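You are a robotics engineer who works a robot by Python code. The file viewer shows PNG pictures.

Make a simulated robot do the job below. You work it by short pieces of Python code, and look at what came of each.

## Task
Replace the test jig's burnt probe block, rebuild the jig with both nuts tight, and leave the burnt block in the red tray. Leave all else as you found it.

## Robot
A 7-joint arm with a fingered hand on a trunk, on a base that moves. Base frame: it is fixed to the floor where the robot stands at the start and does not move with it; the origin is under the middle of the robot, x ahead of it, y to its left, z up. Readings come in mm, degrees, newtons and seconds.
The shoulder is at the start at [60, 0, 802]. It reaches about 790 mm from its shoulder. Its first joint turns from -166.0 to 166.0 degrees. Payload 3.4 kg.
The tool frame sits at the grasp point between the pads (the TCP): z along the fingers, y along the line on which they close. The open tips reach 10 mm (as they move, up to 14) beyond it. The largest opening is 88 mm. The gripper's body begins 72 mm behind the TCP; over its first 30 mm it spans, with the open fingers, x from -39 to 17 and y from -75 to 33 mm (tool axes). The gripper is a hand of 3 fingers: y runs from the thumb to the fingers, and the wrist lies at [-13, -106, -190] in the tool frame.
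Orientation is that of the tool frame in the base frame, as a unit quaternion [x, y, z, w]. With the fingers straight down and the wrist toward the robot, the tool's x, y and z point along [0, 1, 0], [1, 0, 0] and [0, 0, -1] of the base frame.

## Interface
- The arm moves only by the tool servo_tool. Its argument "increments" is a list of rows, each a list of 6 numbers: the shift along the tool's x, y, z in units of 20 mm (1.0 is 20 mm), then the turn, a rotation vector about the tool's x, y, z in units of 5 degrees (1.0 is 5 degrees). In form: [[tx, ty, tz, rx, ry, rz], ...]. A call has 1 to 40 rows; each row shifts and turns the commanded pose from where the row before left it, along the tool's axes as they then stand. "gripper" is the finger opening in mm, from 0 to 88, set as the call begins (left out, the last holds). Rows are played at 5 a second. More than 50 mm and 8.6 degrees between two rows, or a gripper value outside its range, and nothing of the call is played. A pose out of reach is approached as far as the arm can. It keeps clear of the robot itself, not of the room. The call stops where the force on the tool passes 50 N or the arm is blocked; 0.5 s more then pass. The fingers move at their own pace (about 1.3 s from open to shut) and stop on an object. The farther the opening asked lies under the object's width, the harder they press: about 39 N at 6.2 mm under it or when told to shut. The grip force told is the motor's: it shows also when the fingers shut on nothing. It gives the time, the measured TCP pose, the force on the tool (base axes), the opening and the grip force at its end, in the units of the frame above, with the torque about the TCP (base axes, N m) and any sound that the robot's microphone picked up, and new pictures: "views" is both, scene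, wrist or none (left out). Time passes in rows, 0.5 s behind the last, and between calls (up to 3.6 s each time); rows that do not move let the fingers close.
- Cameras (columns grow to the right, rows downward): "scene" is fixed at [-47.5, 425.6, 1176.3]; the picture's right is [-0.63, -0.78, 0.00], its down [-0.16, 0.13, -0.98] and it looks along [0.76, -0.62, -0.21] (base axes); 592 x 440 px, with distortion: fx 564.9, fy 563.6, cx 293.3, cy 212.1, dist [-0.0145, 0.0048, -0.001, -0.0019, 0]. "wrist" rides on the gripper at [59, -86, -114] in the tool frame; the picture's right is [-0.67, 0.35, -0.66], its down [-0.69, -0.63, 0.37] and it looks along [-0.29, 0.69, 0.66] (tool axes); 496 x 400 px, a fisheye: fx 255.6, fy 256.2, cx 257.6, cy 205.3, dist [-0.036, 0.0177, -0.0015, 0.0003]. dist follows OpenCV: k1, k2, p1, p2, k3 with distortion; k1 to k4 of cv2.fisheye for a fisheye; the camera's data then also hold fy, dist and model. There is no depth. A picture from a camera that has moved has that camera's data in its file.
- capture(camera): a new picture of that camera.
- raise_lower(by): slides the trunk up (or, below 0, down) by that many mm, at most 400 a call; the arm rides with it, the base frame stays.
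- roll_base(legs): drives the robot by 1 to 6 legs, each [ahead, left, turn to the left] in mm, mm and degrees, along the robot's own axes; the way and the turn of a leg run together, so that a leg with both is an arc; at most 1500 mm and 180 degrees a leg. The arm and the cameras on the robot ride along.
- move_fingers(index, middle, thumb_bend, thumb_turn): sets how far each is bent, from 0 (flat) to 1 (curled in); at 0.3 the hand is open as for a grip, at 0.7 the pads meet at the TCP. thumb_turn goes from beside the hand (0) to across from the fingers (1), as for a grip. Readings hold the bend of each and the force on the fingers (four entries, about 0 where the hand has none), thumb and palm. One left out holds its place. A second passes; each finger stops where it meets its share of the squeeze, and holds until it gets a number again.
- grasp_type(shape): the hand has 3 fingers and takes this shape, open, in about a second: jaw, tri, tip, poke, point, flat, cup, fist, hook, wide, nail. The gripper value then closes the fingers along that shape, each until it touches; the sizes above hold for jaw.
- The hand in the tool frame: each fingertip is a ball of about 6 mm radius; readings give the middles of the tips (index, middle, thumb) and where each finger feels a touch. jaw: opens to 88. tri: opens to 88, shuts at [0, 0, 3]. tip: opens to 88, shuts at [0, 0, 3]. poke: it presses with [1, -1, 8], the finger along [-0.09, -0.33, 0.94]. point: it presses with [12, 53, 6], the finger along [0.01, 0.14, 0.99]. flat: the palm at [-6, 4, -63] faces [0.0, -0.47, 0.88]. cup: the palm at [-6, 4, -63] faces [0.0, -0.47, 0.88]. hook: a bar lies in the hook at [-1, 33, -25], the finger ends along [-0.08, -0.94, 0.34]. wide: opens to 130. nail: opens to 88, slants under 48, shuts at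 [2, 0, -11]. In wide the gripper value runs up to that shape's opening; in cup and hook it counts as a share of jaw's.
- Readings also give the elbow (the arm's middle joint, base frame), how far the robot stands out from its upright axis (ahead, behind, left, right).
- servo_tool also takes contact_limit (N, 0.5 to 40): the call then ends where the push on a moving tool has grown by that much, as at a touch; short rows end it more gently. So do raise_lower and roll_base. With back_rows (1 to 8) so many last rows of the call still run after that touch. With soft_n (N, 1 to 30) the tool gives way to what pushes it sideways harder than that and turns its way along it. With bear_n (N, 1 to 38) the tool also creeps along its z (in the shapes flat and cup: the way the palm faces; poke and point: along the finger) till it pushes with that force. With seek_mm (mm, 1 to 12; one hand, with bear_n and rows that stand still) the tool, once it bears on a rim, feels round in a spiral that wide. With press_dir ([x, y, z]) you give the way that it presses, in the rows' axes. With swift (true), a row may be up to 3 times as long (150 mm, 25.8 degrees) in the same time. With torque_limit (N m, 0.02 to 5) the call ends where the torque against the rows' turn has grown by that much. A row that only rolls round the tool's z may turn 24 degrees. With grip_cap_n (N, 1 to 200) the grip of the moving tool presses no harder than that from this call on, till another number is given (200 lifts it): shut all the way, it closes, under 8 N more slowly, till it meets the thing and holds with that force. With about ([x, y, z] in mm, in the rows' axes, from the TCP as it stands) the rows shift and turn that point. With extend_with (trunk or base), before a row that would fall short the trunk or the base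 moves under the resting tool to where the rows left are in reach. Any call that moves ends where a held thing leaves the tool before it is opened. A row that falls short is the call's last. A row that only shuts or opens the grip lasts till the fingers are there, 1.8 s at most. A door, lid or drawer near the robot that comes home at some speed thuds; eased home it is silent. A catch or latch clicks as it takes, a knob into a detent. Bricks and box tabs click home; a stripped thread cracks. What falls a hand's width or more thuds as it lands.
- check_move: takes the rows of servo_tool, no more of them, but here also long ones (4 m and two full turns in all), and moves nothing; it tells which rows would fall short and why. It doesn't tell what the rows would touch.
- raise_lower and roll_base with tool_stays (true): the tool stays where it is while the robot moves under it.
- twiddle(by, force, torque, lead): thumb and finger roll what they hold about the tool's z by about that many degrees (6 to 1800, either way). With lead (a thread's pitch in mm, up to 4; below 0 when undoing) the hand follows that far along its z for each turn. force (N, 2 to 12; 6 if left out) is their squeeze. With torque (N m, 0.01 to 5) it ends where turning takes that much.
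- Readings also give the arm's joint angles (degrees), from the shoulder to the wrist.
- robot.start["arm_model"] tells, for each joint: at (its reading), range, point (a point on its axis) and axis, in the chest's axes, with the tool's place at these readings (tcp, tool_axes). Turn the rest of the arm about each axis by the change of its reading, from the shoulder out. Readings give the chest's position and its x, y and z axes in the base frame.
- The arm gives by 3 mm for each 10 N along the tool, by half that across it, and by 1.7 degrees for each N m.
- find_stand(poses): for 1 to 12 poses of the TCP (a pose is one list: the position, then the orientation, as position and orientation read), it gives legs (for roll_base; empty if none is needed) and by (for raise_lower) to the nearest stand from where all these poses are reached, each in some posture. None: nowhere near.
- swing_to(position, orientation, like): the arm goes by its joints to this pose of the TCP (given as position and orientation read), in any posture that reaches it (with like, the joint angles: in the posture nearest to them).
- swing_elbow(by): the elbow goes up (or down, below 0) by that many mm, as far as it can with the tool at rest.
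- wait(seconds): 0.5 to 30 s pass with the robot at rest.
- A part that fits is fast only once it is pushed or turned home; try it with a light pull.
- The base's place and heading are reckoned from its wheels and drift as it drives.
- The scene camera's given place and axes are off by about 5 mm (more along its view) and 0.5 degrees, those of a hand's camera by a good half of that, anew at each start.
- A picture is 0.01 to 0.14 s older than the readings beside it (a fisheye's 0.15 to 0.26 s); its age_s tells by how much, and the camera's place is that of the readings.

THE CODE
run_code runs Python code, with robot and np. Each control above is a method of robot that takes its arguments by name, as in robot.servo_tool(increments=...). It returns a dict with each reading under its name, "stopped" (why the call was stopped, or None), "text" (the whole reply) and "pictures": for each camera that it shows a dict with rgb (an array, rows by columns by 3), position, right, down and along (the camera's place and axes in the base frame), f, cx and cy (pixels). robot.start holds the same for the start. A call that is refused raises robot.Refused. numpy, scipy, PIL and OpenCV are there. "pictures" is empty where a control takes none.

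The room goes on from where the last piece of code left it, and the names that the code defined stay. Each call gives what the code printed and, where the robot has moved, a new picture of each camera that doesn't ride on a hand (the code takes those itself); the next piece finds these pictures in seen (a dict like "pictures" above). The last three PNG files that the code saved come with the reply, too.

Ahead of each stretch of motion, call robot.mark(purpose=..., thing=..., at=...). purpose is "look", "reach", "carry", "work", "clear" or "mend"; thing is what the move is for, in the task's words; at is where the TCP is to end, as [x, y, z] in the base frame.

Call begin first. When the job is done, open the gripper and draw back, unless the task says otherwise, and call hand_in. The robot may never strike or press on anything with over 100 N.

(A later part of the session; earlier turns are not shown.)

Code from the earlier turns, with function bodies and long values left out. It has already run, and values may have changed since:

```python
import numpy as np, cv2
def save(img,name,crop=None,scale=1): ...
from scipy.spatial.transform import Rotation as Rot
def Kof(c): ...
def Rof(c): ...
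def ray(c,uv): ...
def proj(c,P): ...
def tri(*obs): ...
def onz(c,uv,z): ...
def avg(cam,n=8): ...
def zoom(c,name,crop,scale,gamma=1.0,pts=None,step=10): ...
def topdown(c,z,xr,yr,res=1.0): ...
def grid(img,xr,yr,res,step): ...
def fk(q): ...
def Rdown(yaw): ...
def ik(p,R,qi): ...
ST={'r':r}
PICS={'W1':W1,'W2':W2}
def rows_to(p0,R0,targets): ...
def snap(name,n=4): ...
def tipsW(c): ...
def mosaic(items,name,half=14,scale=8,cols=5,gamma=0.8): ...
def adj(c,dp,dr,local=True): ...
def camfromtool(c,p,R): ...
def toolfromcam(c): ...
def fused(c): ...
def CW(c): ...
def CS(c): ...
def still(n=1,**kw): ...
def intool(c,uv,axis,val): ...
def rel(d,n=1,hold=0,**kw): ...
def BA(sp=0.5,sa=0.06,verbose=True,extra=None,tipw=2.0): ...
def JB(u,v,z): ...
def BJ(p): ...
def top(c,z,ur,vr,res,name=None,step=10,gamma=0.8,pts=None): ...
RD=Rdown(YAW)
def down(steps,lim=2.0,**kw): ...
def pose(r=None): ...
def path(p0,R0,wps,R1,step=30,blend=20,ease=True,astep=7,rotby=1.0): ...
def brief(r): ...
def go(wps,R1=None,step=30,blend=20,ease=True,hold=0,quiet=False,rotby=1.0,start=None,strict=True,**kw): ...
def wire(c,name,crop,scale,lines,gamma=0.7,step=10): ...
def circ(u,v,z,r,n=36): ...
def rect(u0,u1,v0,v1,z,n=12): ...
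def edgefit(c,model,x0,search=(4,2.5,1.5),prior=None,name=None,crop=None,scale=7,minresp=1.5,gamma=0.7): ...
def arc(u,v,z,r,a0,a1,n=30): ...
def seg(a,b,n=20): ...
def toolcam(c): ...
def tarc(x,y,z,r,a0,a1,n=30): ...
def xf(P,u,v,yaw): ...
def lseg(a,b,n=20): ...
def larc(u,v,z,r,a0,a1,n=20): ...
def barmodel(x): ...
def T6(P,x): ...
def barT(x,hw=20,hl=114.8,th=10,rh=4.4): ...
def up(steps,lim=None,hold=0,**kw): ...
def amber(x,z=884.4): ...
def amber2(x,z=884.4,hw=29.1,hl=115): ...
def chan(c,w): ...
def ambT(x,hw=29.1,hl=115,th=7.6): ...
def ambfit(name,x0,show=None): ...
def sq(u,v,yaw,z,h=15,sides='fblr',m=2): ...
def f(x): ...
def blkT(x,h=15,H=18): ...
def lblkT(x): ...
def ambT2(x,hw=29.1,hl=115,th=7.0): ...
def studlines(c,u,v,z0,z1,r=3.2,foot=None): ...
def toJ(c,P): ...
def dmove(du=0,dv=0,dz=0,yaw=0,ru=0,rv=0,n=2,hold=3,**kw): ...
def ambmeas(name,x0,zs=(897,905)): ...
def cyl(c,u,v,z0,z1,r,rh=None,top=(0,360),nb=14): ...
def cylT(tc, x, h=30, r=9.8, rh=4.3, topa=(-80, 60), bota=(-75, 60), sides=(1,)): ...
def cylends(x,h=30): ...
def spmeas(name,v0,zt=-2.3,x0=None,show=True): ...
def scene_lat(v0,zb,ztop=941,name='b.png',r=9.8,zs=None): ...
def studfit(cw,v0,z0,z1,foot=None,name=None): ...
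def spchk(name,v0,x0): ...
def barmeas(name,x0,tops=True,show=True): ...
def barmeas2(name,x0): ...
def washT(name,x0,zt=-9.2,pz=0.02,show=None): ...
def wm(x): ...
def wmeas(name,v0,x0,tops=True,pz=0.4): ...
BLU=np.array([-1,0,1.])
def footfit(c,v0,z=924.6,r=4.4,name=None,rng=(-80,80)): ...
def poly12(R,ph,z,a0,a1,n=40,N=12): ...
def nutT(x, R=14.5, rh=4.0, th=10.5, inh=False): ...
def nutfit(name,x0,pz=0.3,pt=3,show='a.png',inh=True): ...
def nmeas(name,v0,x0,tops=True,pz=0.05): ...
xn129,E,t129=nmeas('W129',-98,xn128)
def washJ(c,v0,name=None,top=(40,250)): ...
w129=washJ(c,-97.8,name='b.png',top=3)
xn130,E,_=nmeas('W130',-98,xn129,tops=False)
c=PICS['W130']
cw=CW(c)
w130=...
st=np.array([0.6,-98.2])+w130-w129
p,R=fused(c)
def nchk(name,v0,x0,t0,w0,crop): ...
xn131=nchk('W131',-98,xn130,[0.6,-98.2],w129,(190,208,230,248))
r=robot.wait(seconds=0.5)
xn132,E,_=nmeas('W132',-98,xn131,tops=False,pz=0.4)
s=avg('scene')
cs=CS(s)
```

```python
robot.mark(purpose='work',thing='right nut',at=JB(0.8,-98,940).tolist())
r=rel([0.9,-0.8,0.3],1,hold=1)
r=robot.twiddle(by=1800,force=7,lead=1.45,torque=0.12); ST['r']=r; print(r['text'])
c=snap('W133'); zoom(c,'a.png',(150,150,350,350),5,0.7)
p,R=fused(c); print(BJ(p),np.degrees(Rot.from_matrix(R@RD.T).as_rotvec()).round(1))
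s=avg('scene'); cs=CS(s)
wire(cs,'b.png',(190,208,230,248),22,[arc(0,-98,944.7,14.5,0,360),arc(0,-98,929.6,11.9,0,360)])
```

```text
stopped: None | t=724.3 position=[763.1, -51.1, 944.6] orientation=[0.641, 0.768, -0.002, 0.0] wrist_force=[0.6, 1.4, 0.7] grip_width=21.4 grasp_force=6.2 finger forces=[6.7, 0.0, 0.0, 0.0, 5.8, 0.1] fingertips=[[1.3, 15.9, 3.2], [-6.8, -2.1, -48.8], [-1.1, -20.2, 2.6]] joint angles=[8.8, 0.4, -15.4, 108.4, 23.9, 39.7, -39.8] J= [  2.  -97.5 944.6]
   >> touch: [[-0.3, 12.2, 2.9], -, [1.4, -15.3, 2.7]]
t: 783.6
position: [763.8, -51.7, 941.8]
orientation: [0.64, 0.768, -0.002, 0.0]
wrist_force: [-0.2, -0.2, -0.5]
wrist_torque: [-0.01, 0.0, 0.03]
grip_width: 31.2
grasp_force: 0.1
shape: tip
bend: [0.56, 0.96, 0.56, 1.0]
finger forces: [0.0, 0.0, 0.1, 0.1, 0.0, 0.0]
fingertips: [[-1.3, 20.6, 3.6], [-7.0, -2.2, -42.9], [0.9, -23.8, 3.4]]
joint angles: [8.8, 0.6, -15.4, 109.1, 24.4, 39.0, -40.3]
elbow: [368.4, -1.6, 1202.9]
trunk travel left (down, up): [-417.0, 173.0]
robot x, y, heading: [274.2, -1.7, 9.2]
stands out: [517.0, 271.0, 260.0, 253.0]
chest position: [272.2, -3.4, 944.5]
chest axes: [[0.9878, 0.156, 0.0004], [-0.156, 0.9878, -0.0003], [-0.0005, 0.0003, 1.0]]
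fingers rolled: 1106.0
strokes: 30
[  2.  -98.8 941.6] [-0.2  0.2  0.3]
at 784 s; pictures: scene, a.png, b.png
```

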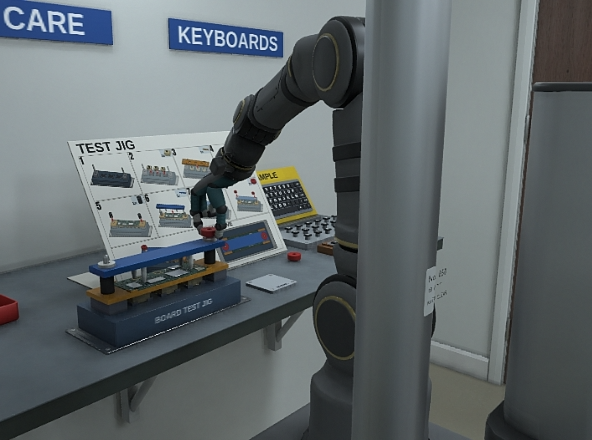

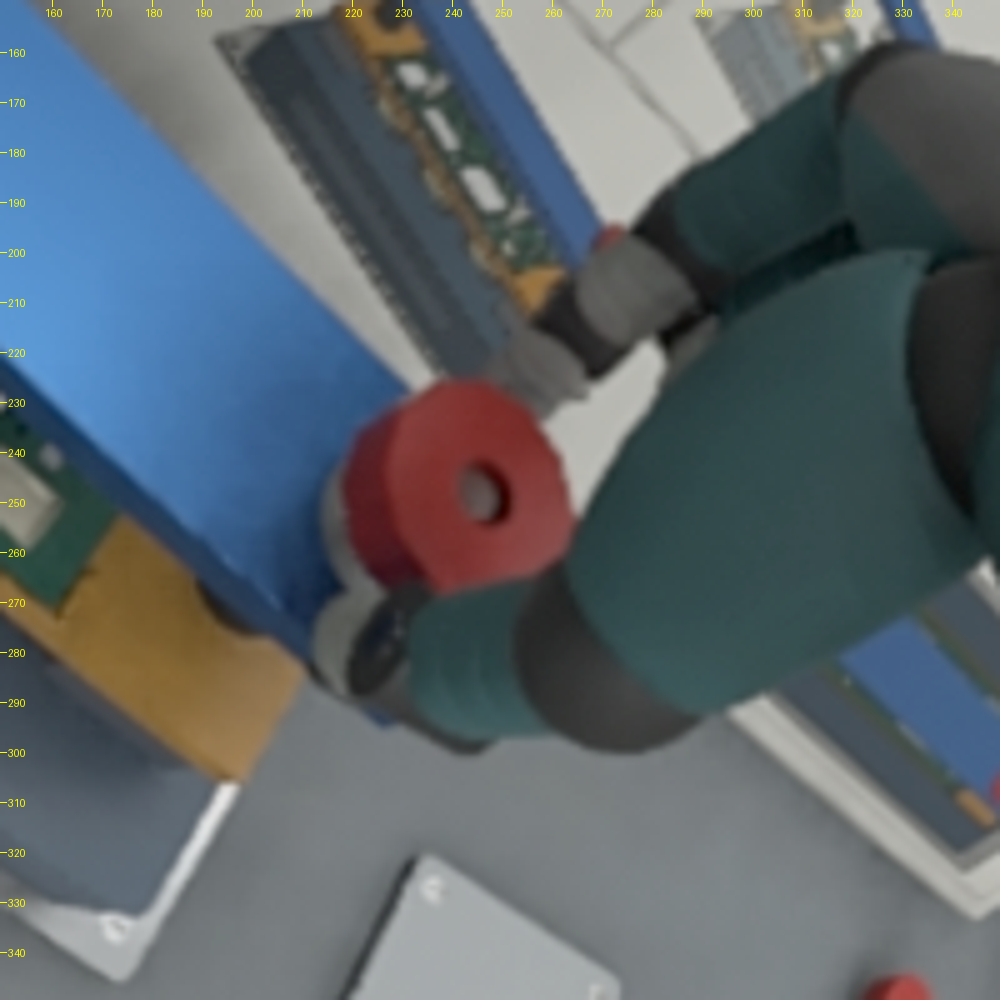

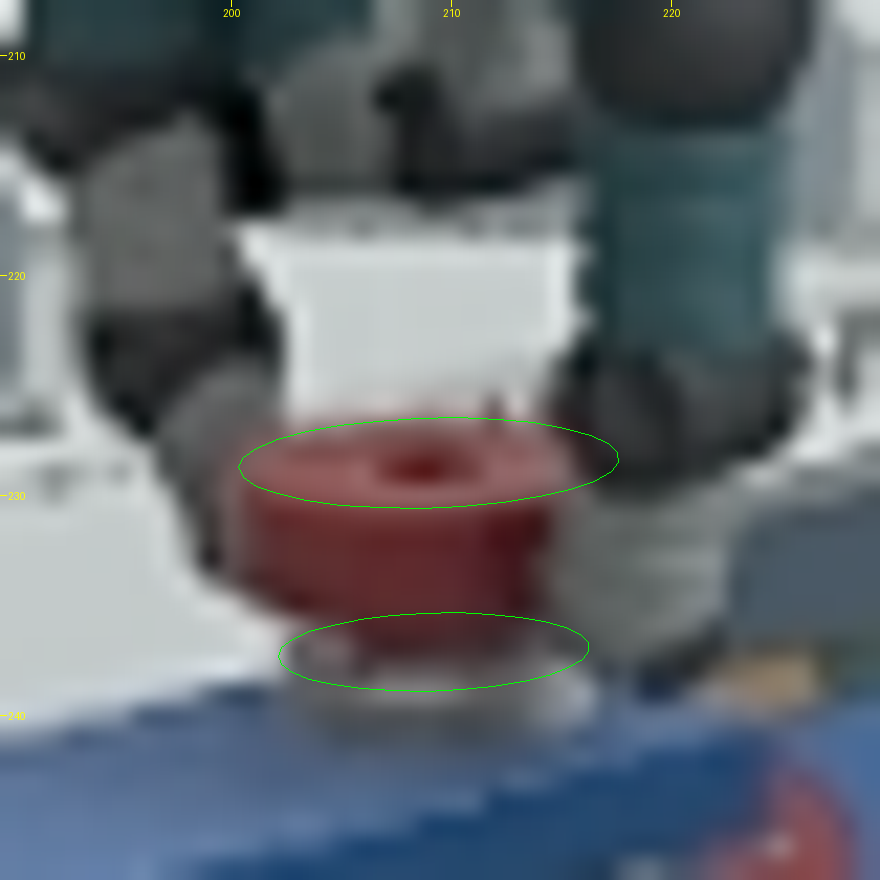

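```python
def nutJ(name,v0,ph0=None,show=None):
    """nut on the stud axis: fit in tool frame, tilt fixed upright in the world"""
    c=PICS[name]; tc=toolcam(c); p,R=fused(c); q=R.T@(JB(0,v0,944.8)-p); out=[]
    for ph in ((0,10,20) if ph0 is None else (ph0,)):
        import io,contextlib
        with contextlib.redirect_stdout(io.StringIO()) as f:
            x=edgefit(tc,lambda x:[T6(P,np.r_[x[:5],0]) for P in [tarc(0,0,0,4.02,0,360,24),poly12(14.3,x[5],0,30,70,14),poly12(14.3,x[5],0,115,185,24),poly12(14.3,x[5],9.4,-45,28,24)]],[q[0],q[1],q[2],0,0,ph],prior=[3,3,0.3,0.3,0.3,30],search=(3,2,1.5,1))
        out.append((float(f.getvalue().split('med')[1]),x))
    x=min(out,key=lambda o:o[0])[1]; yaw=np.degrees(Rot.from_matrix(RD.T@R).as_rotvec()[2])
    print('nut in tool',x.round(2),'J',toJ(c,x[:3]).tolist(),'phase (cw, J)',round((x[5]+yaw)%30,1),[(o[0],round(o[1][5]%30,1)) for o in out])
    if show: wire(tc,show,(200,205,290,295),11,nutT(x,14.3,4.02,9.4,False))
    return x
xa=nutJ('W133',-98)
r=robot.twiddle(by=720,force=7,lead=1.45,torque=0.12); ST['r']=r; print(r['text'])
c=snap('W134'); xb=nutJ('W134',-98,show='a.png')
s=avg('scene'); cs=CS(s)
wire(cs,'b.png',(190,208,230,248),22,[arc(0,-98,944.7,14.5,0,360),arc(0,-98,929.6,11.9,0,360)])
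wire(CS(PICS['S']),'c.png',(190,208,230,248),22,[arc(0,-98,944.7,14.5,0,360),arc(0,-98,929.6,11.9,0,360)])
```

```text
nut in tool [ 0.48 -1.31 -3.14  0.08 -0.08 17.15] J [[0.67, -98.36, 944.72]] phase (cw, J) 16.8 [(0.13, np.float64(17.0)), (0.11, np.float64(17.1)), (0.18, np.float64(17.7))]
t: 806.7
position: [761.0, -50.4, 940.2]
orientation: [0.823, 0.569, -0.001, -0.001]
wrist_force: [-0.4, 0.2, 0.2]
mean force: [-0.18, 0.23, 0.07]
wrist_torque: [0.0, -0.01, 0.03]
grip_width: 32.0
grasp_force: 0.0
shape: tip
bend: [0.55, 0.93, 0.55, 1.0]
finger forces: [0.0, 0.0, 0.0, 0.0, 0.0, 0.0]
fingertips: [[0.1, 21.6, 4.1], [-6.8, -2.9, -40.8], [-1.2, -23.8, 2.7]]
joint angles: [6.6, -2.1, -7.9, 112.1, -16.1, 35.2, 25.4]
elbow: [356.4, -0.5, 1206.7]
trunk travel left (down, up): [-417.0, 173.0]
robot x, y, heading: [274.2, -1.7, 9.2]
stands out: [516.0, 271.0, 260.0, 253.0]
chest position: [272.2, -3.3, 944.5]
chest axes: [[0.9878, 0.156, 0.0004], [-0.156, 0.9878, -0.0004], [-0.0005, 0.0003, 1.0]]
fingers rolled: 90.0
strokes: 4
stopped: the twist at the wrist rose to the torque asked for
nut in tool [-0.2  -0.4  -3.5  -0.04  0.31  6.04] J [[0.55, -98.02, 944.13]] phase (cw, J) 6.8 [(0.26, np.float64(5.3)), (0.19, np.float64(6.0)), (0.27, np.float64(5.0))]
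at 807 s; pictures: scene, a.png, b.png, c.png
```

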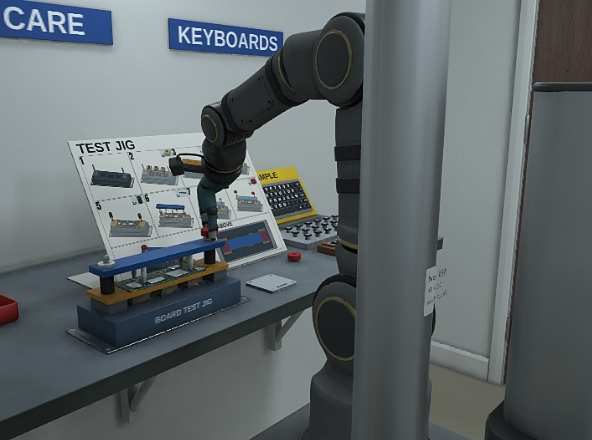

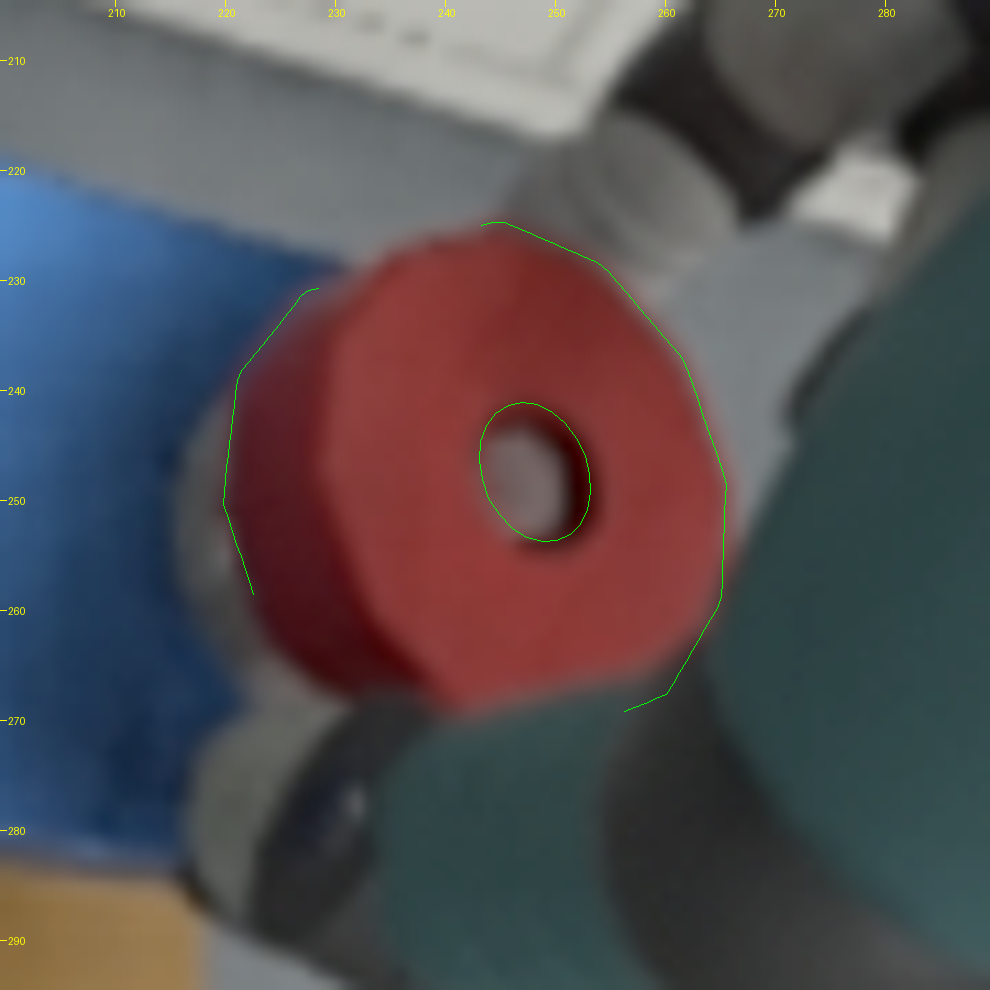

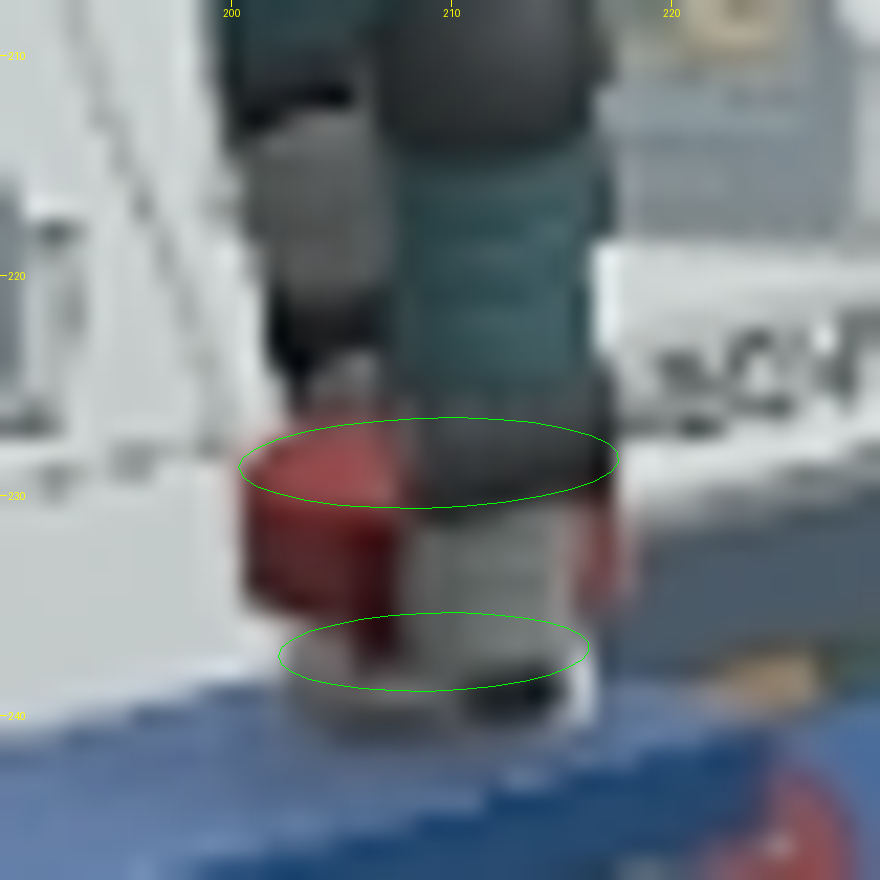

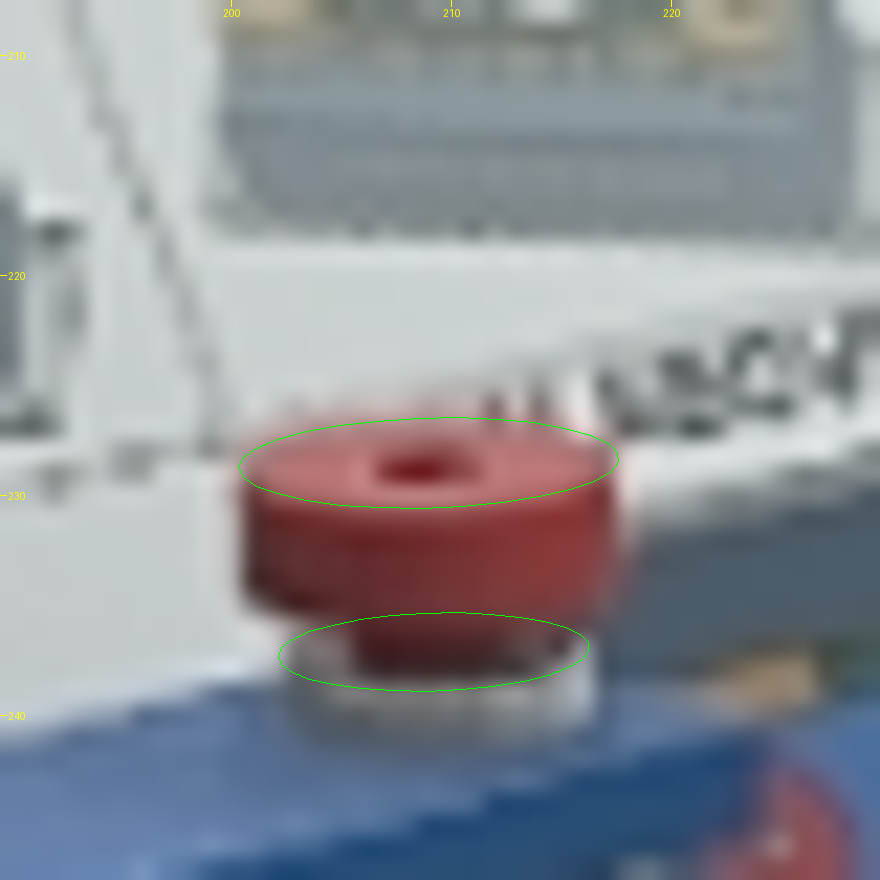

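```python
r=still(3,gripper=0,grip_cap_n=20); T0=r['wrist_torque']; print('torque',T0)
snap('W135'); xa=nutJ('W135',-98)
def turn(deg,n,lim,hold=3):
    r=robot.servo_tool(increments=[[0,0,0,0,0,deg/n/5]]*n+[[0.]*6]*hold,torque_limit=lim); ST['r']=r; brief(r)
    p,R=pose(); print('torque',r['wrist_torque'],'yaw cw',np.degrees(Rot.from_matrix(RD.T@R).as_rotvec()[2]).round(1)); return r
r=turn(16,10,0.22)
snap('W136'); xb=nutJ('W136',-98,show='a.png')
```

```text
stopped: None | t=808.5 position=[760.7, -50.8, 939.9] orientation=[0.823, 0.569, -0.001, -0.001] wrist_force=[-0.6, -0.7, -0.1] grip_width=23.0 grasp_force=20.0 finger forces=[15.8, 0.0, 0.0, 0.0, 16.7, 0.1] fingertips=[[1.9, 15.8, 3.6], [-7.7, -2.7, -49.8], [-1.3, -19.0, 2.1]] joint angles=[6.6, -2.1, -8.0, 112.2, -16.1, 35.1, 25.4] J= [ -0.4 -96.8 939.9]
   >> mean force: [0.07, 0.2, -0.03]
   >> touch: [[0.4, 14.5, 3.4], -, [-0.7, -14.5, 2.4]]
torque [-0.03, 0.01, -0.03]
nut in tool [-0.47  0.19 -2.92 -2.03  0.2   5.36] J [[0.55, -98.89, 943.24]] phase (cw, J) 6.1 [(0.22, np.float64(5.4)), (0.22, np.float64(5.5)), (0.22, np.float64(5.6))]
stopped: stopped in row 8: the torque grew by the amount asked; the commanded pose is now the measured one | t=811.2 position=[762.3, -51.5, 941.0] orientation=[0.867, 0.498, 0.002, -0.001] wrist_force=[1.0, 1.0, 1.1] grip_width=23.1 grasp_force=20.0 finger forces=[17.4, 0.0, 0.1, 0.0, 14.2, 0.0] fingertips=[[3.2, 16.2, 2.5], [-7.2, -1.9, -48.7], [4.5, -16.9, 2.0]] joint angles=[5.8, -1.4, -5.7, 111.6, -26.4, 39.0, 43.9] J= [  1.1 -97.8 941. ]
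   >> touch: [[2.1, 13.9, 3.2], -, [3.5, -13.5, 1.6]]
torque [0.0, -0.04, 0.17] yaw cw 40.3
nut in tool [-0.15 -0.54 -4.09  0.23  0.07 -3.85] J [[0.43, -98.02, 944.92]] phase (cw, J) 6.5 [(0.18, np.float64(26.1)), (0.2, np.float64(26.1)), (0.19, np.float64(26.1))]
at 811 s; pictures: scene, a.png
```

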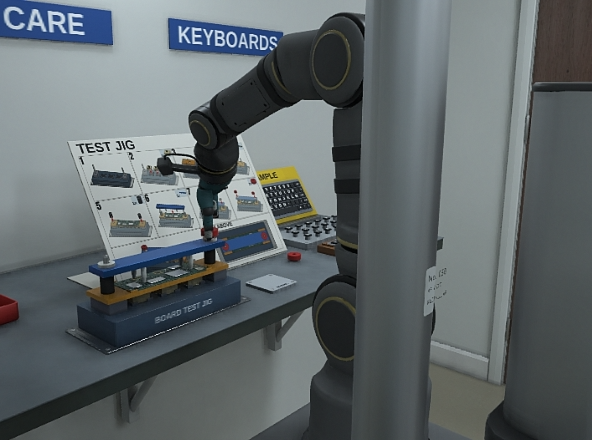

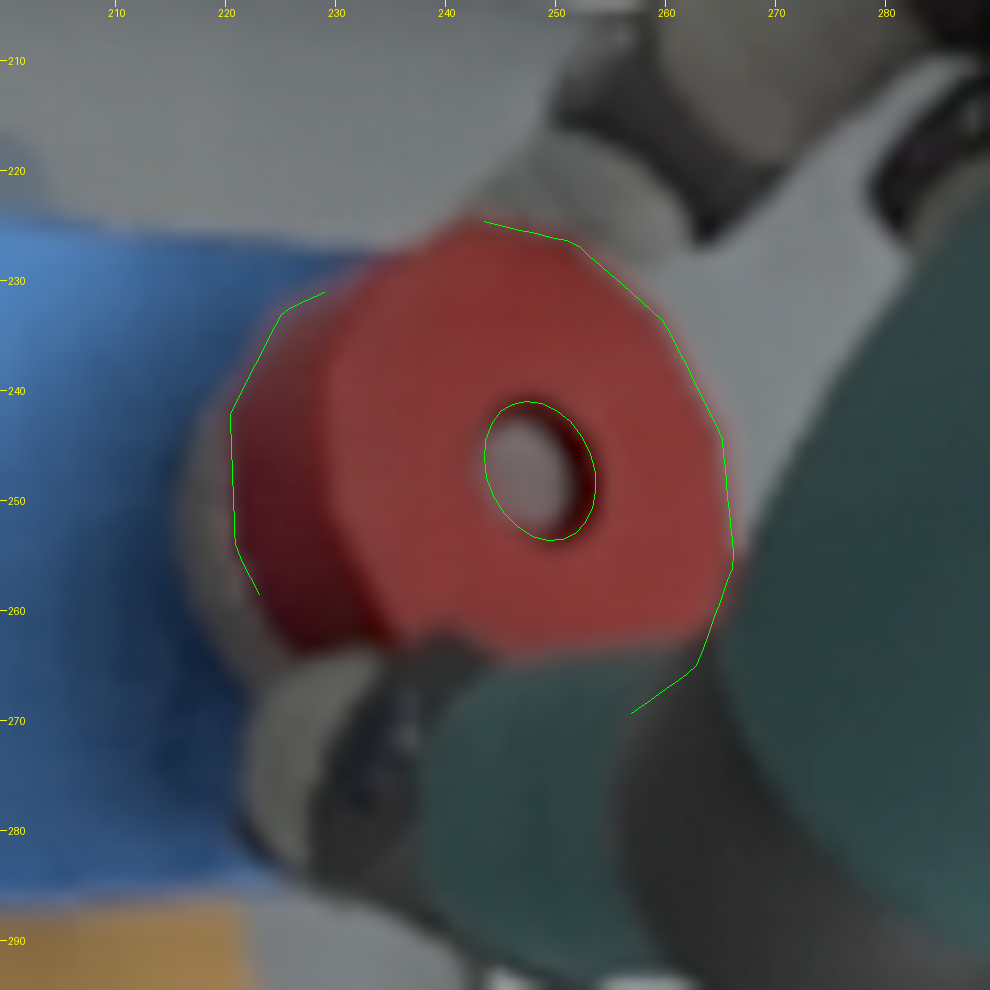

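```python
for k in ['W%d'%i for i in range(1,17)]:
    c=PICS[k]
    if 'pose' not in c: print(k,'nopose'); continue
    p,R=fused(c); print(k,BJ(p),'yaw cw',np.degrees(Rot.from_matrix(RD.T@R).as_rotvec()[2]).round(1), c.get('tips',np.zeros((1,3)))[0])
```

```text
W1 [-149.4 -239.2 1081.5] yaw cw 1.1 [0. 0. 0.]
W2 [-149.3 -239.  1221.8] yaw cw 1.1 [0. 0. 0.]
W3 [ -47.8 -146.5 1074.4] yaw cw 0.6 [ 4.2 48.4  2.1]
W4 [   1.6 -100.1  985.9] yaw cw 0.5 [ 0.1 31.   2.9]
W5 [  1.4 -97.7 941.4] yaw cw 0.5 [ 0.1 31.   2.9]
W6 [  1.3 -97.8 941.4] yaw cw 0.6 [-0.1 16.9  3. ]
W7 [  1.  -97.  942.9] yaw cw 0.5 [-0.8 22.3  4.1]
W8 [ -0.1 -97.2 947.9] yaw cw -89.3 [-0.5 21.1  4. ]
W9 [  0.2 -97.5 953.1] yaw cw -89.6 [ 0.7 17.   2.7]
W10 [  39.4 -301.4  846.8] yaw cw -0.0 [ 0.6 17.4  2.9]
W11 [  42.5 -302.7  872.7] yaw cw -0.1 [ 0.1 27.1  1.7]
W12 [ -0.6 100.1 967.8] yaw cw 0.6 [ 0.1 27.1  1.7]
W13 [  0.3  99.3 940.3] yaw cw -0.1 [-0.4 17.9  3.9]
W14 [  0.   98.2 954.2] yaw cw -129.3 [-0.3 17.6  2.7]
W15 [  21.7 -272.2  973.7] yaw cw -43.3 [-0.3 17.6  2.7]
W16 [  1.6 -99.7 956.4] yaw cw -40.1 [  1.4  23.3 -10.9]
at 811 s; pictures: none, as the robot has not moved
```

```python
for k,v0,sh in [('W4',-98,None),('W5',-98,'a.png'),('W6',-98,None),('W12',98,'b.png'),('W13',98,None),('W134',-98,'c.png')]:
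    print(k); x=nutJ(k,v0,show=None)
    if sh:
        tc=toolcam(PICS[k]); uv=proj(tc,x[:3]); wire(tc,sh,(int(uv[0])-38,int(uv[1])-32,int(uv[0])+26,int(uv[1])+32),15,nutT(x,14.3,4.02,9.4,False))
```

```text
W4
nut in tool [ 4.52  0.24 42.89 -0.09  0.1  15.29] J [[1.85, -95.57, 943.03]] phase (cw, J) 15.8 [(0.14, np.float64(15.2)), (0.11, np.float64(15.3)), (0.12, np.float64(15.2))]
W5
nut in tool [-0.09 -1.37 -3.5  -0.08 -0.09 -5.  ] J [[0.07, -97.8, 944.9]] phase (cw, J) 25.5 [(0.15, np.float64(25.0)), (0.16, np.float64(21.9)), (0.16, np.float64(22.6))]
W6
nut in tool [ -0.38  -1.36  -3.36   0.02  -0.01 -16.09] J [[-0.04, -98.18, 944.77]] phase (cw, J) 14.5 [(0.2, np.float64(13.9)), (0.21, np.float64(13.9)), (0.2, np.float64(13.9))]
W12
nut in tool [ -1.72   0.54  23.06  -0.12  -0.3  -14.07] J [[-0.07, 98.35, 944.74]] phase (cw, J) 16.5 [(0.13, np.float64(15.9)), (0.13, np.float64(17.0)), (0.13, np.float64(16.0))]
W13
nut in tool [-0.2  -0.36 -4.48 -0.06  0.02 13.89] J [[-0.04, 99.13, 944.78]] phase (cw, J) 13.8 [(0.13, np.float64(13.9)), (0.13, np.float64(13.8)), (0.14, np.float64(13.7))]
W134
nut in tool [-0.2  -0.4  -3.5  -0.04  0.31  6.04] J [[0.55, -98.02, 944.13]] phase (cw, J) 6.8 [(0.26, np.float64(5.3)), (0.19, np.float64(6.0)), (0.27, np.float64(5.0))]
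at 811 s; pictures: a.png, b.png, c.png
```

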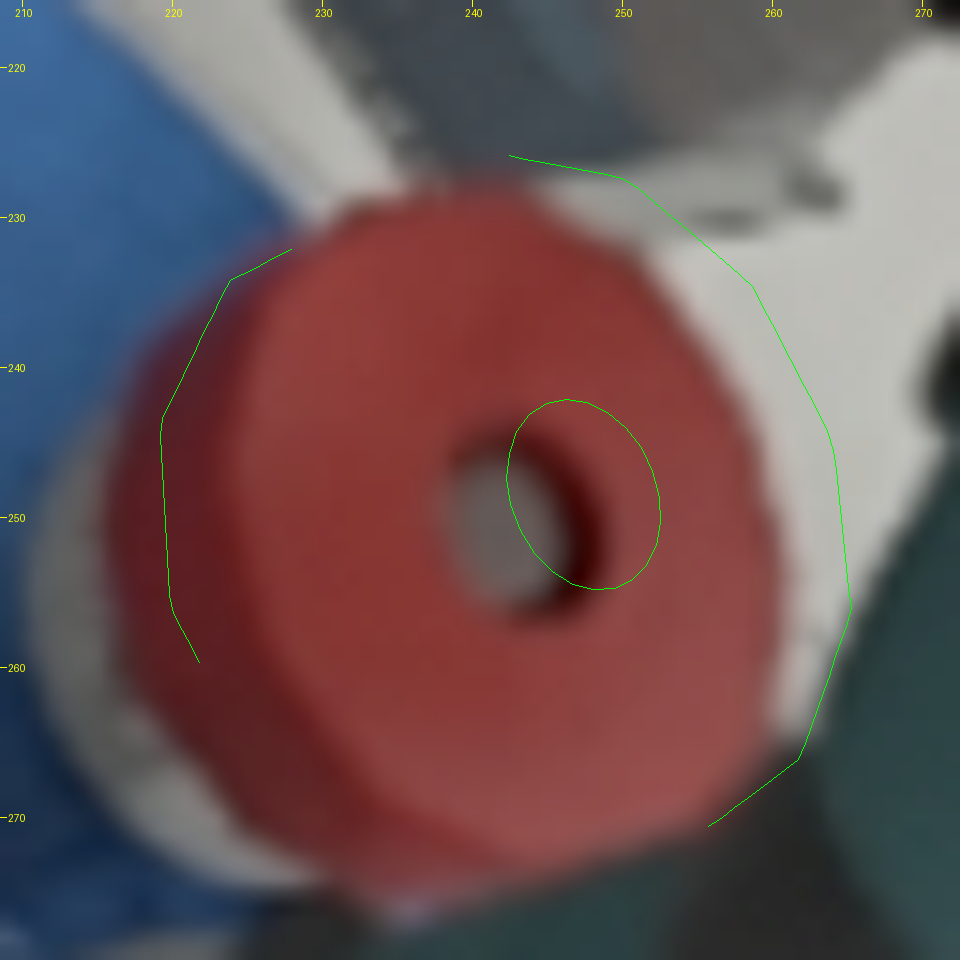

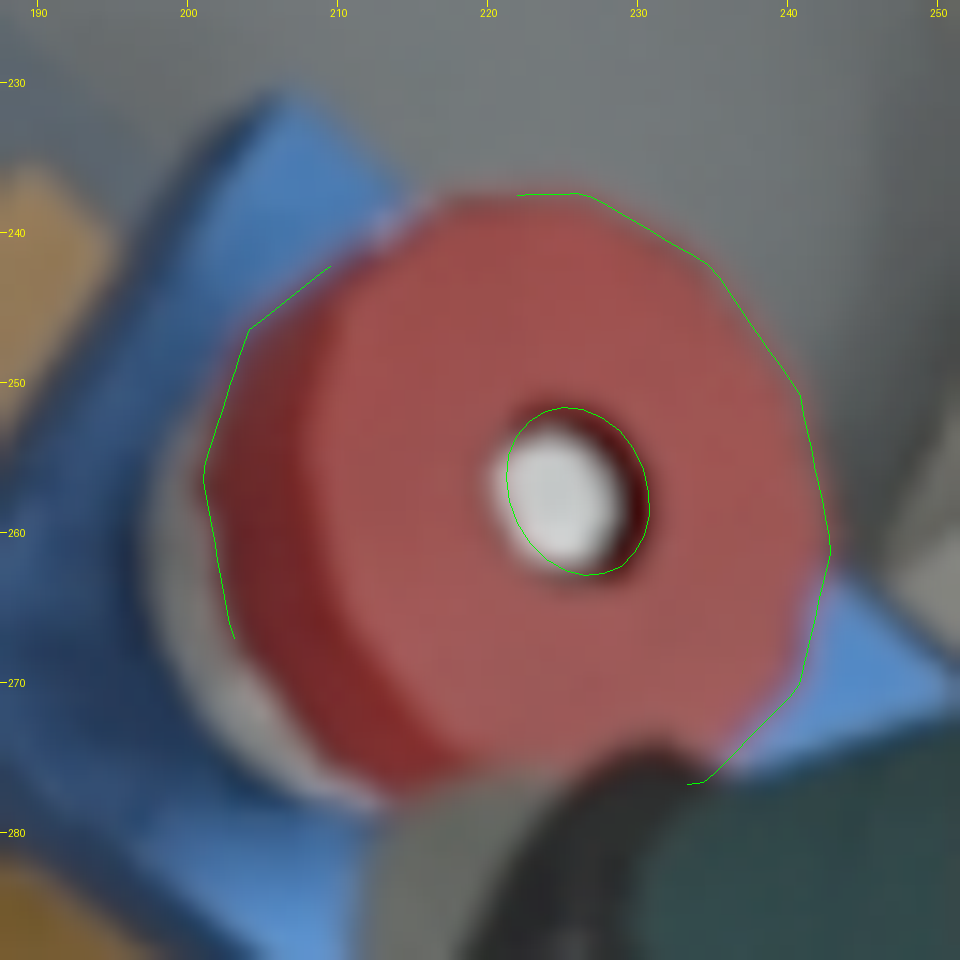

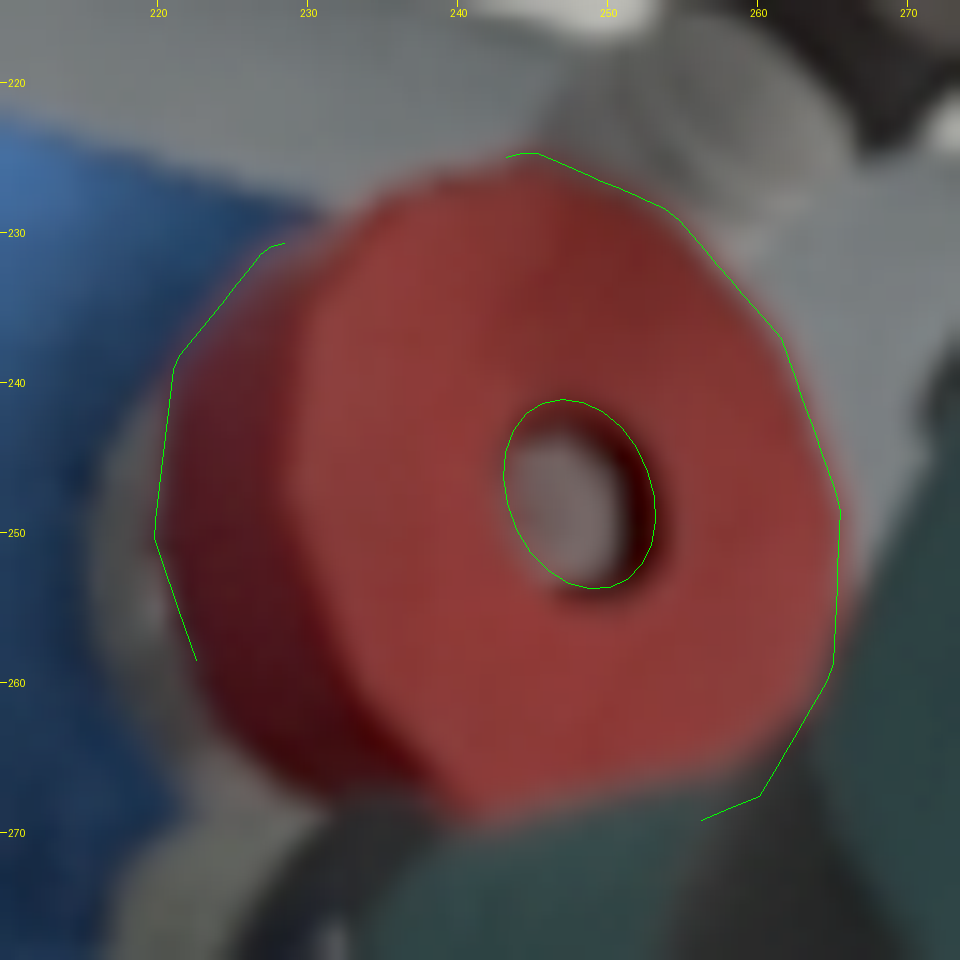

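```python
r=turn(12,10,0.14)
snap('W137'); xb=nutJ('W137',-98,show='a.png')
```

```text
stopped: stopped in row 13: the torque grew by the amount asked; the commanded pose is now the measured one | t=816.0 position=[762.4, -50.9, 939.8] orientation=[0.912, 0.409, 0.0, 0.002] wrist_force=[-0.9, -2.0, 0.4] grip_width=21.7 grasp_force=20.3 finger forces=[17.4, 0.1, 0.1, 0.0, 16.3, 0.0] fingertips=[[0.1, 16.0, 3.7], [-7.2, -1.9, -48.7], [6.5, -17.4, 2.3]] joint angles=[4.3, 1.0, -3.9, 109.0, -34.3, 46.3, 61.3] J= [  1.3 -97.2 939.8]
   >> mean force: [4.39, 4.97, -0.26]
   >> touch: [[-0.4, 14.1, 2.6], -, [4.7, -14.5, 1.6]]
torque [-0.01, 0.01, 0.12] yaw cw 51.7
nut in tool [-0.18 -1.29 -4.41  0.22 -0.02 22.45] J [[0.4, -96.49, 944.61]] phase (cw, J) 14.2 [(0.21, np.float64(22.4)), (0.21, np.float64(22.5)), (0.2, np.float64(22.4))]
at 816 s; pictures: scene, a.png
```

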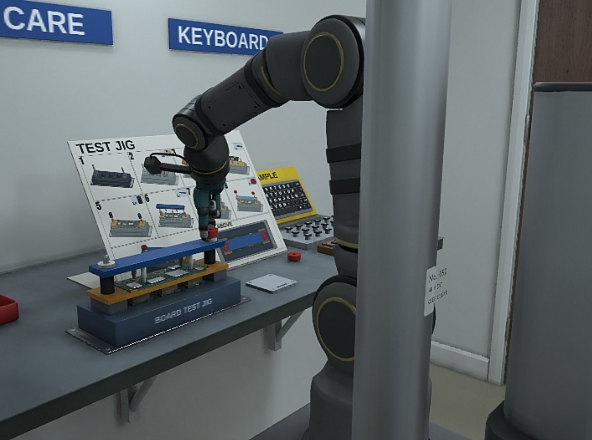

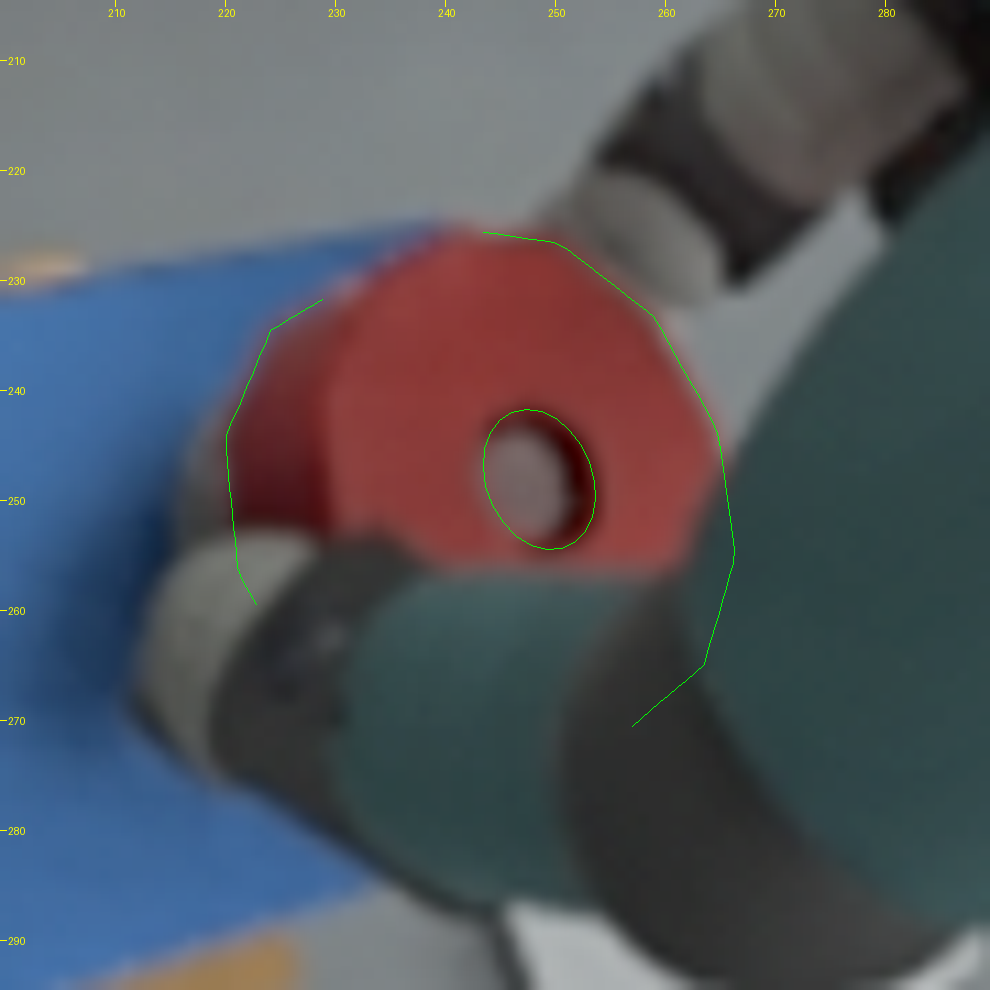

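```python
for k,v0,sh in [('W6',-98,'a.png'),('W7',-98,'b.png'),('W133',-98,'c.png')]:
    print(k); x=nutJ(k,v0,show=None)
    tc=toolcam(PICS[k]); uv=proj(tc,x[:3]); wire(tc,sh,(int(uv[0])-38,int(uv[1])-32,int(uv[0])+26,int(uv[1])+32),15,nutT(x,14.3,4.02,9.4,False))
import linecache,re
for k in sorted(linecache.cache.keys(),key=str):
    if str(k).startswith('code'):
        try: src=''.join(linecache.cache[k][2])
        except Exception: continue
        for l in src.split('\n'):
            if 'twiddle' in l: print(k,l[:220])
```

```text
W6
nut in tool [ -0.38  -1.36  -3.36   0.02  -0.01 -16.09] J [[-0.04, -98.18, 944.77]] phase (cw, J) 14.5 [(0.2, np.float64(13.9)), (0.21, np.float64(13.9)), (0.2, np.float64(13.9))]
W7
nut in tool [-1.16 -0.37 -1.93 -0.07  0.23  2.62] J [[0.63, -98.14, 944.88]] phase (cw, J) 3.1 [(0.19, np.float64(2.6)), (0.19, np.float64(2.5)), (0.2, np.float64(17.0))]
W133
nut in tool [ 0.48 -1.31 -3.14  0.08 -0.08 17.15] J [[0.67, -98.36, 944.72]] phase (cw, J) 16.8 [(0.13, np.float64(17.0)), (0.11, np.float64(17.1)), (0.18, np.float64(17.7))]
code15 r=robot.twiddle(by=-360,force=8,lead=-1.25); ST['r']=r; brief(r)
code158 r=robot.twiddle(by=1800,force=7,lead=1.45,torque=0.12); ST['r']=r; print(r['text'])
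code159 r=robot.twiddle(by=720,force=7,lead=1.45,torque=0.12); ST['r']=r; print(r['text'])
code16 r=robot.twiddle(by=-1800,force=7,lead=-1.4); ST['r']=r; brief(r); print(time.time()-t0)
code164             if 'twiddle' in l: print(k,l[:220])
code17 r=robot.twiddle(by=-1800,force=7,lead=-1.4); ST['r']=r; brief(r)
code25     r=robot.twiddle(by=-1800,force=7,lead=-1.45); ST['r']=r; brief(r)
at 816 s; pictures: a.png, b.png, c.png
```

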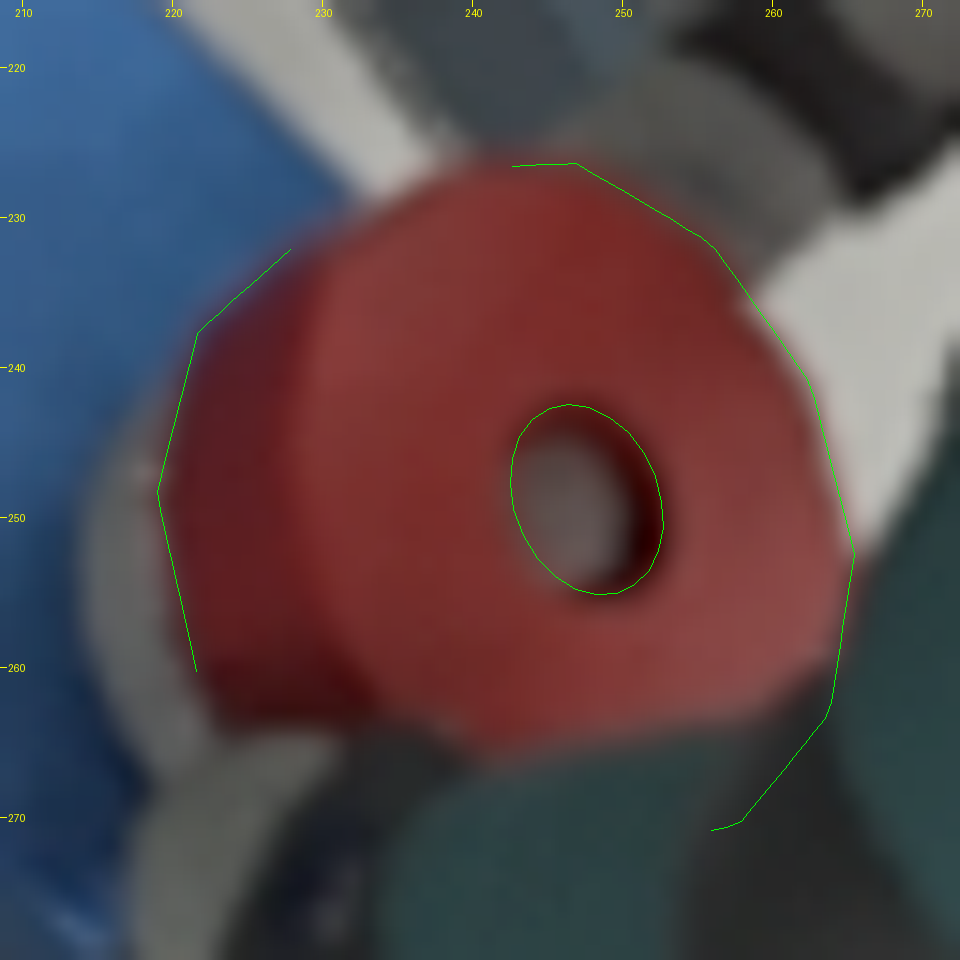

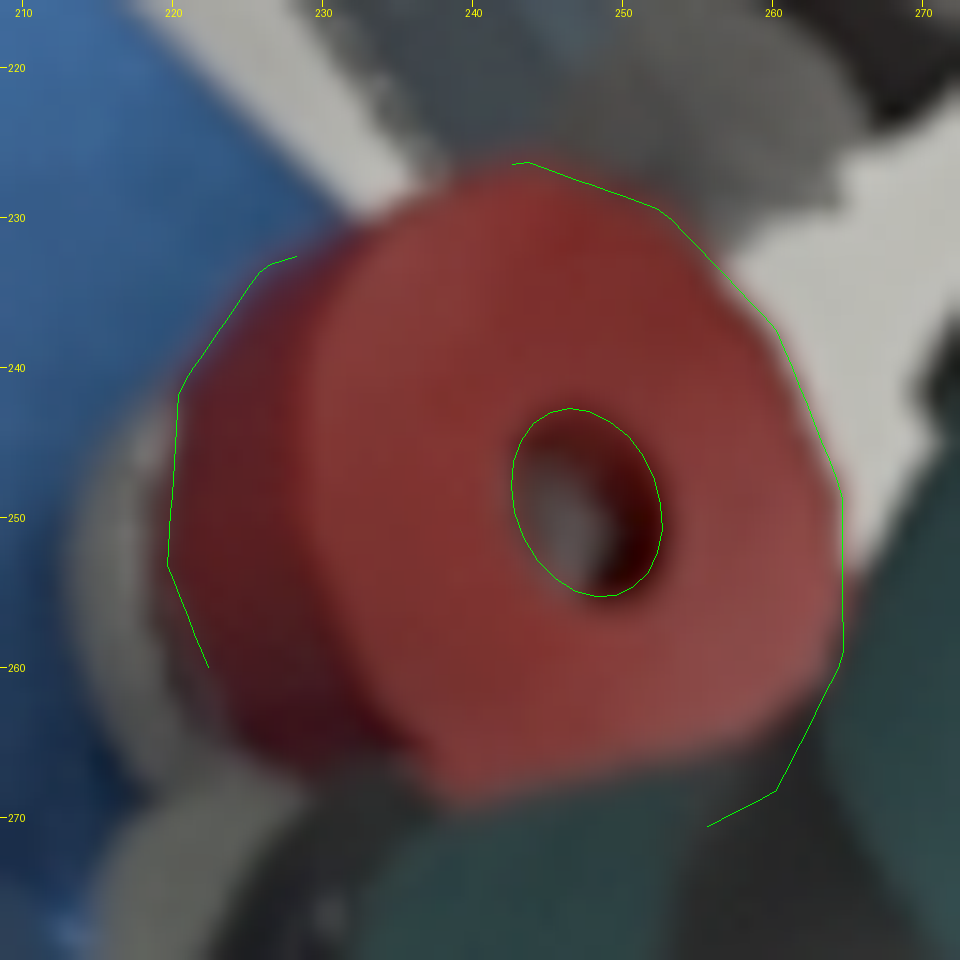

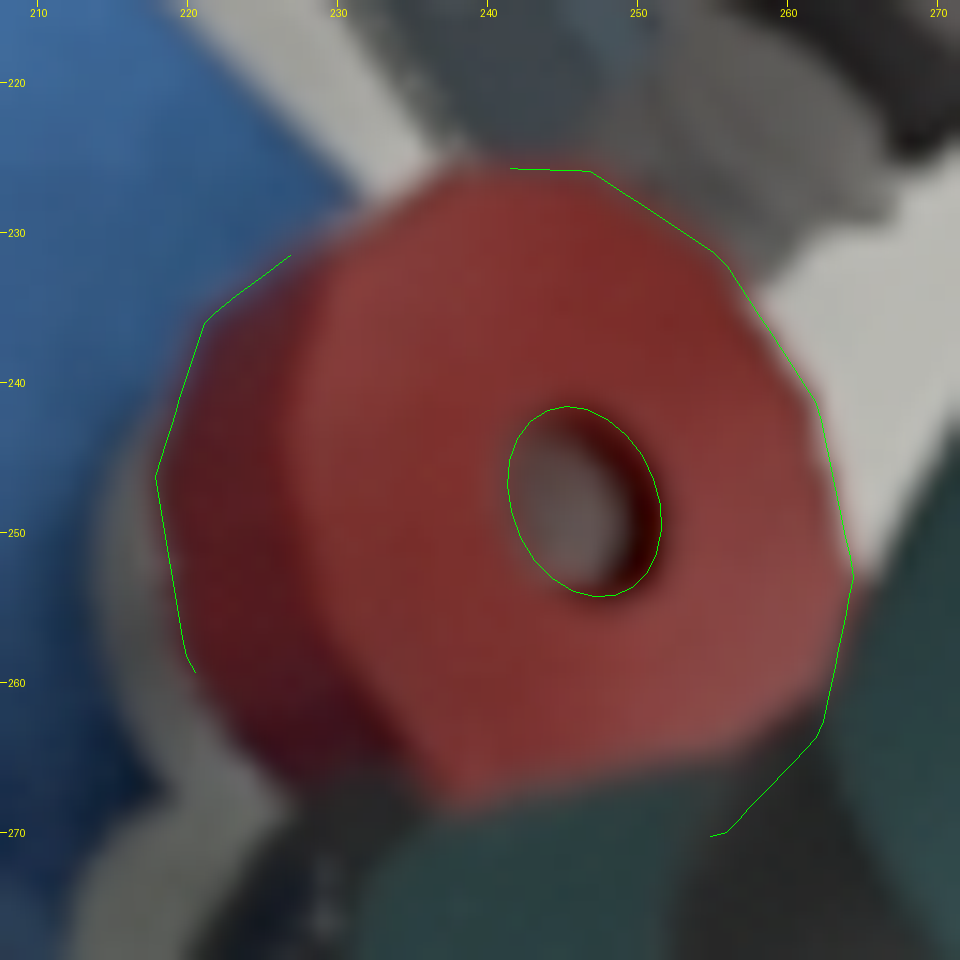

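```python
robot.mark(purpose='clear',thing='right nut',at=JB(1,-98,980).tolist())
r=still(1,gripper=46)
snap('W138'); xb=nutJ('W138',-98,show='c.png')
robot.mark(purpose='reach',thing='left nut',at=JB(39.5,-366,832).tolist())
r=go([JB(1,-98,985),JB(30,-310,975),JB(39.5,-366,910),JB(39.5,-366,858)],RD,step=24,blend=25,hold=5,rotby=0.8,grip_cap_n=6)
c=snap('W139'); tc=toolcam(c); p,R=fused(c); zt=p[2]-834.8
for ph in (0,10,20):
    x=edgefit(tc,lambda x:nutT(x[:6],x[6],x[7],x[8]),[0,0,zt,0,0,ph,14.3,4,9.4],prior=[5,5,0.02,0.02,0.02,30,.1,.1,.2],search=(5,3,2,1.2))
wire(tc,'a.png',(185,225,250,290),15,nutT(x[:6],x[6],x[7],x[8])); xh=x
s=avg('scene'); PICS['S139']=s; zoom(s,'b.png',(70,215,330,335),4.4,0.8)
```

```text
stopped: None | t=817.4 position=[761.8, -49.1, 939.6] orientation=[0.913, 0.408, 0.001, 0.002] wrist_force=[0.4, -0.1, 0.2] grip_width=45.6 grasp_force=0.1 finger forces=[0.0, 0.0, 0.1, 0.1, 0.0, 0.0] fingertips=[[-1.0, 29.1, 2.9], [-7.2, -2.8, -39.1], [0.9, -30.2, 1.7]] joint angles=[4.3, 1.1, -3.9, 108.8, -34.3, 46.5, 61.6] J= [  1.  -95.3 939.6]
   >> mean force: [-0.51, -0.66, -0.32]
nut in tool [-2.65  0.29 -2.38  0.06  0.18 22.18] J [[-0.64, -98.41, 942.51]] phase (cw, J) 14.1 [(0.22, np.float64(21.7)), (0.2, np.float64(22.2)), (0.2, np.float64(22.2))]
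stopped: None | t=822.3 position=[846.2, -306.8, 857.5] orientation=[0.643, 0.766, 0.002, -0.001] wrist_force=[-0.3, 0.4, 0.4] grip_width=46.4 grasp_force=0.0 finger forces=[0.0, 0.1, 0.0, 0.0, 0.0, 0.0] fingertips=[[-1.0, 29.1, 2.9], [-6.9, -2.5, -38.5], [0.2, -29.5, 1.9]] joint angles=[47.8, 51.9, -2.3, 49.9, 35.5, 57.8, -63.6] J= [  39.3 -363.8  857.5]
   >> mean force: [0.13, 0.03, 0.14]
   err [ 0.7  1.8 -0. ] ang [ 0.26 -0.04 -0.05] J [  40.5 -364.4  858. ]
   fit [-1.12 -0.29 23.18  0.   -0.   -2.21 14.2   4.03  9.36] n 98 / 104 med 0.08
   fit [-1.12 -0.28 23.18  0.   -0.   -2.03 14.2   4.03  9.37] n 98 / 104 med 0.1
   fit [-1.12 -0.29 23.18  0.   -0.   27.79 14.2   4.03  9.37] n 98 / 104 med 0.08
at 822 s; pictures: scene, c.png, a.png, b.png
```

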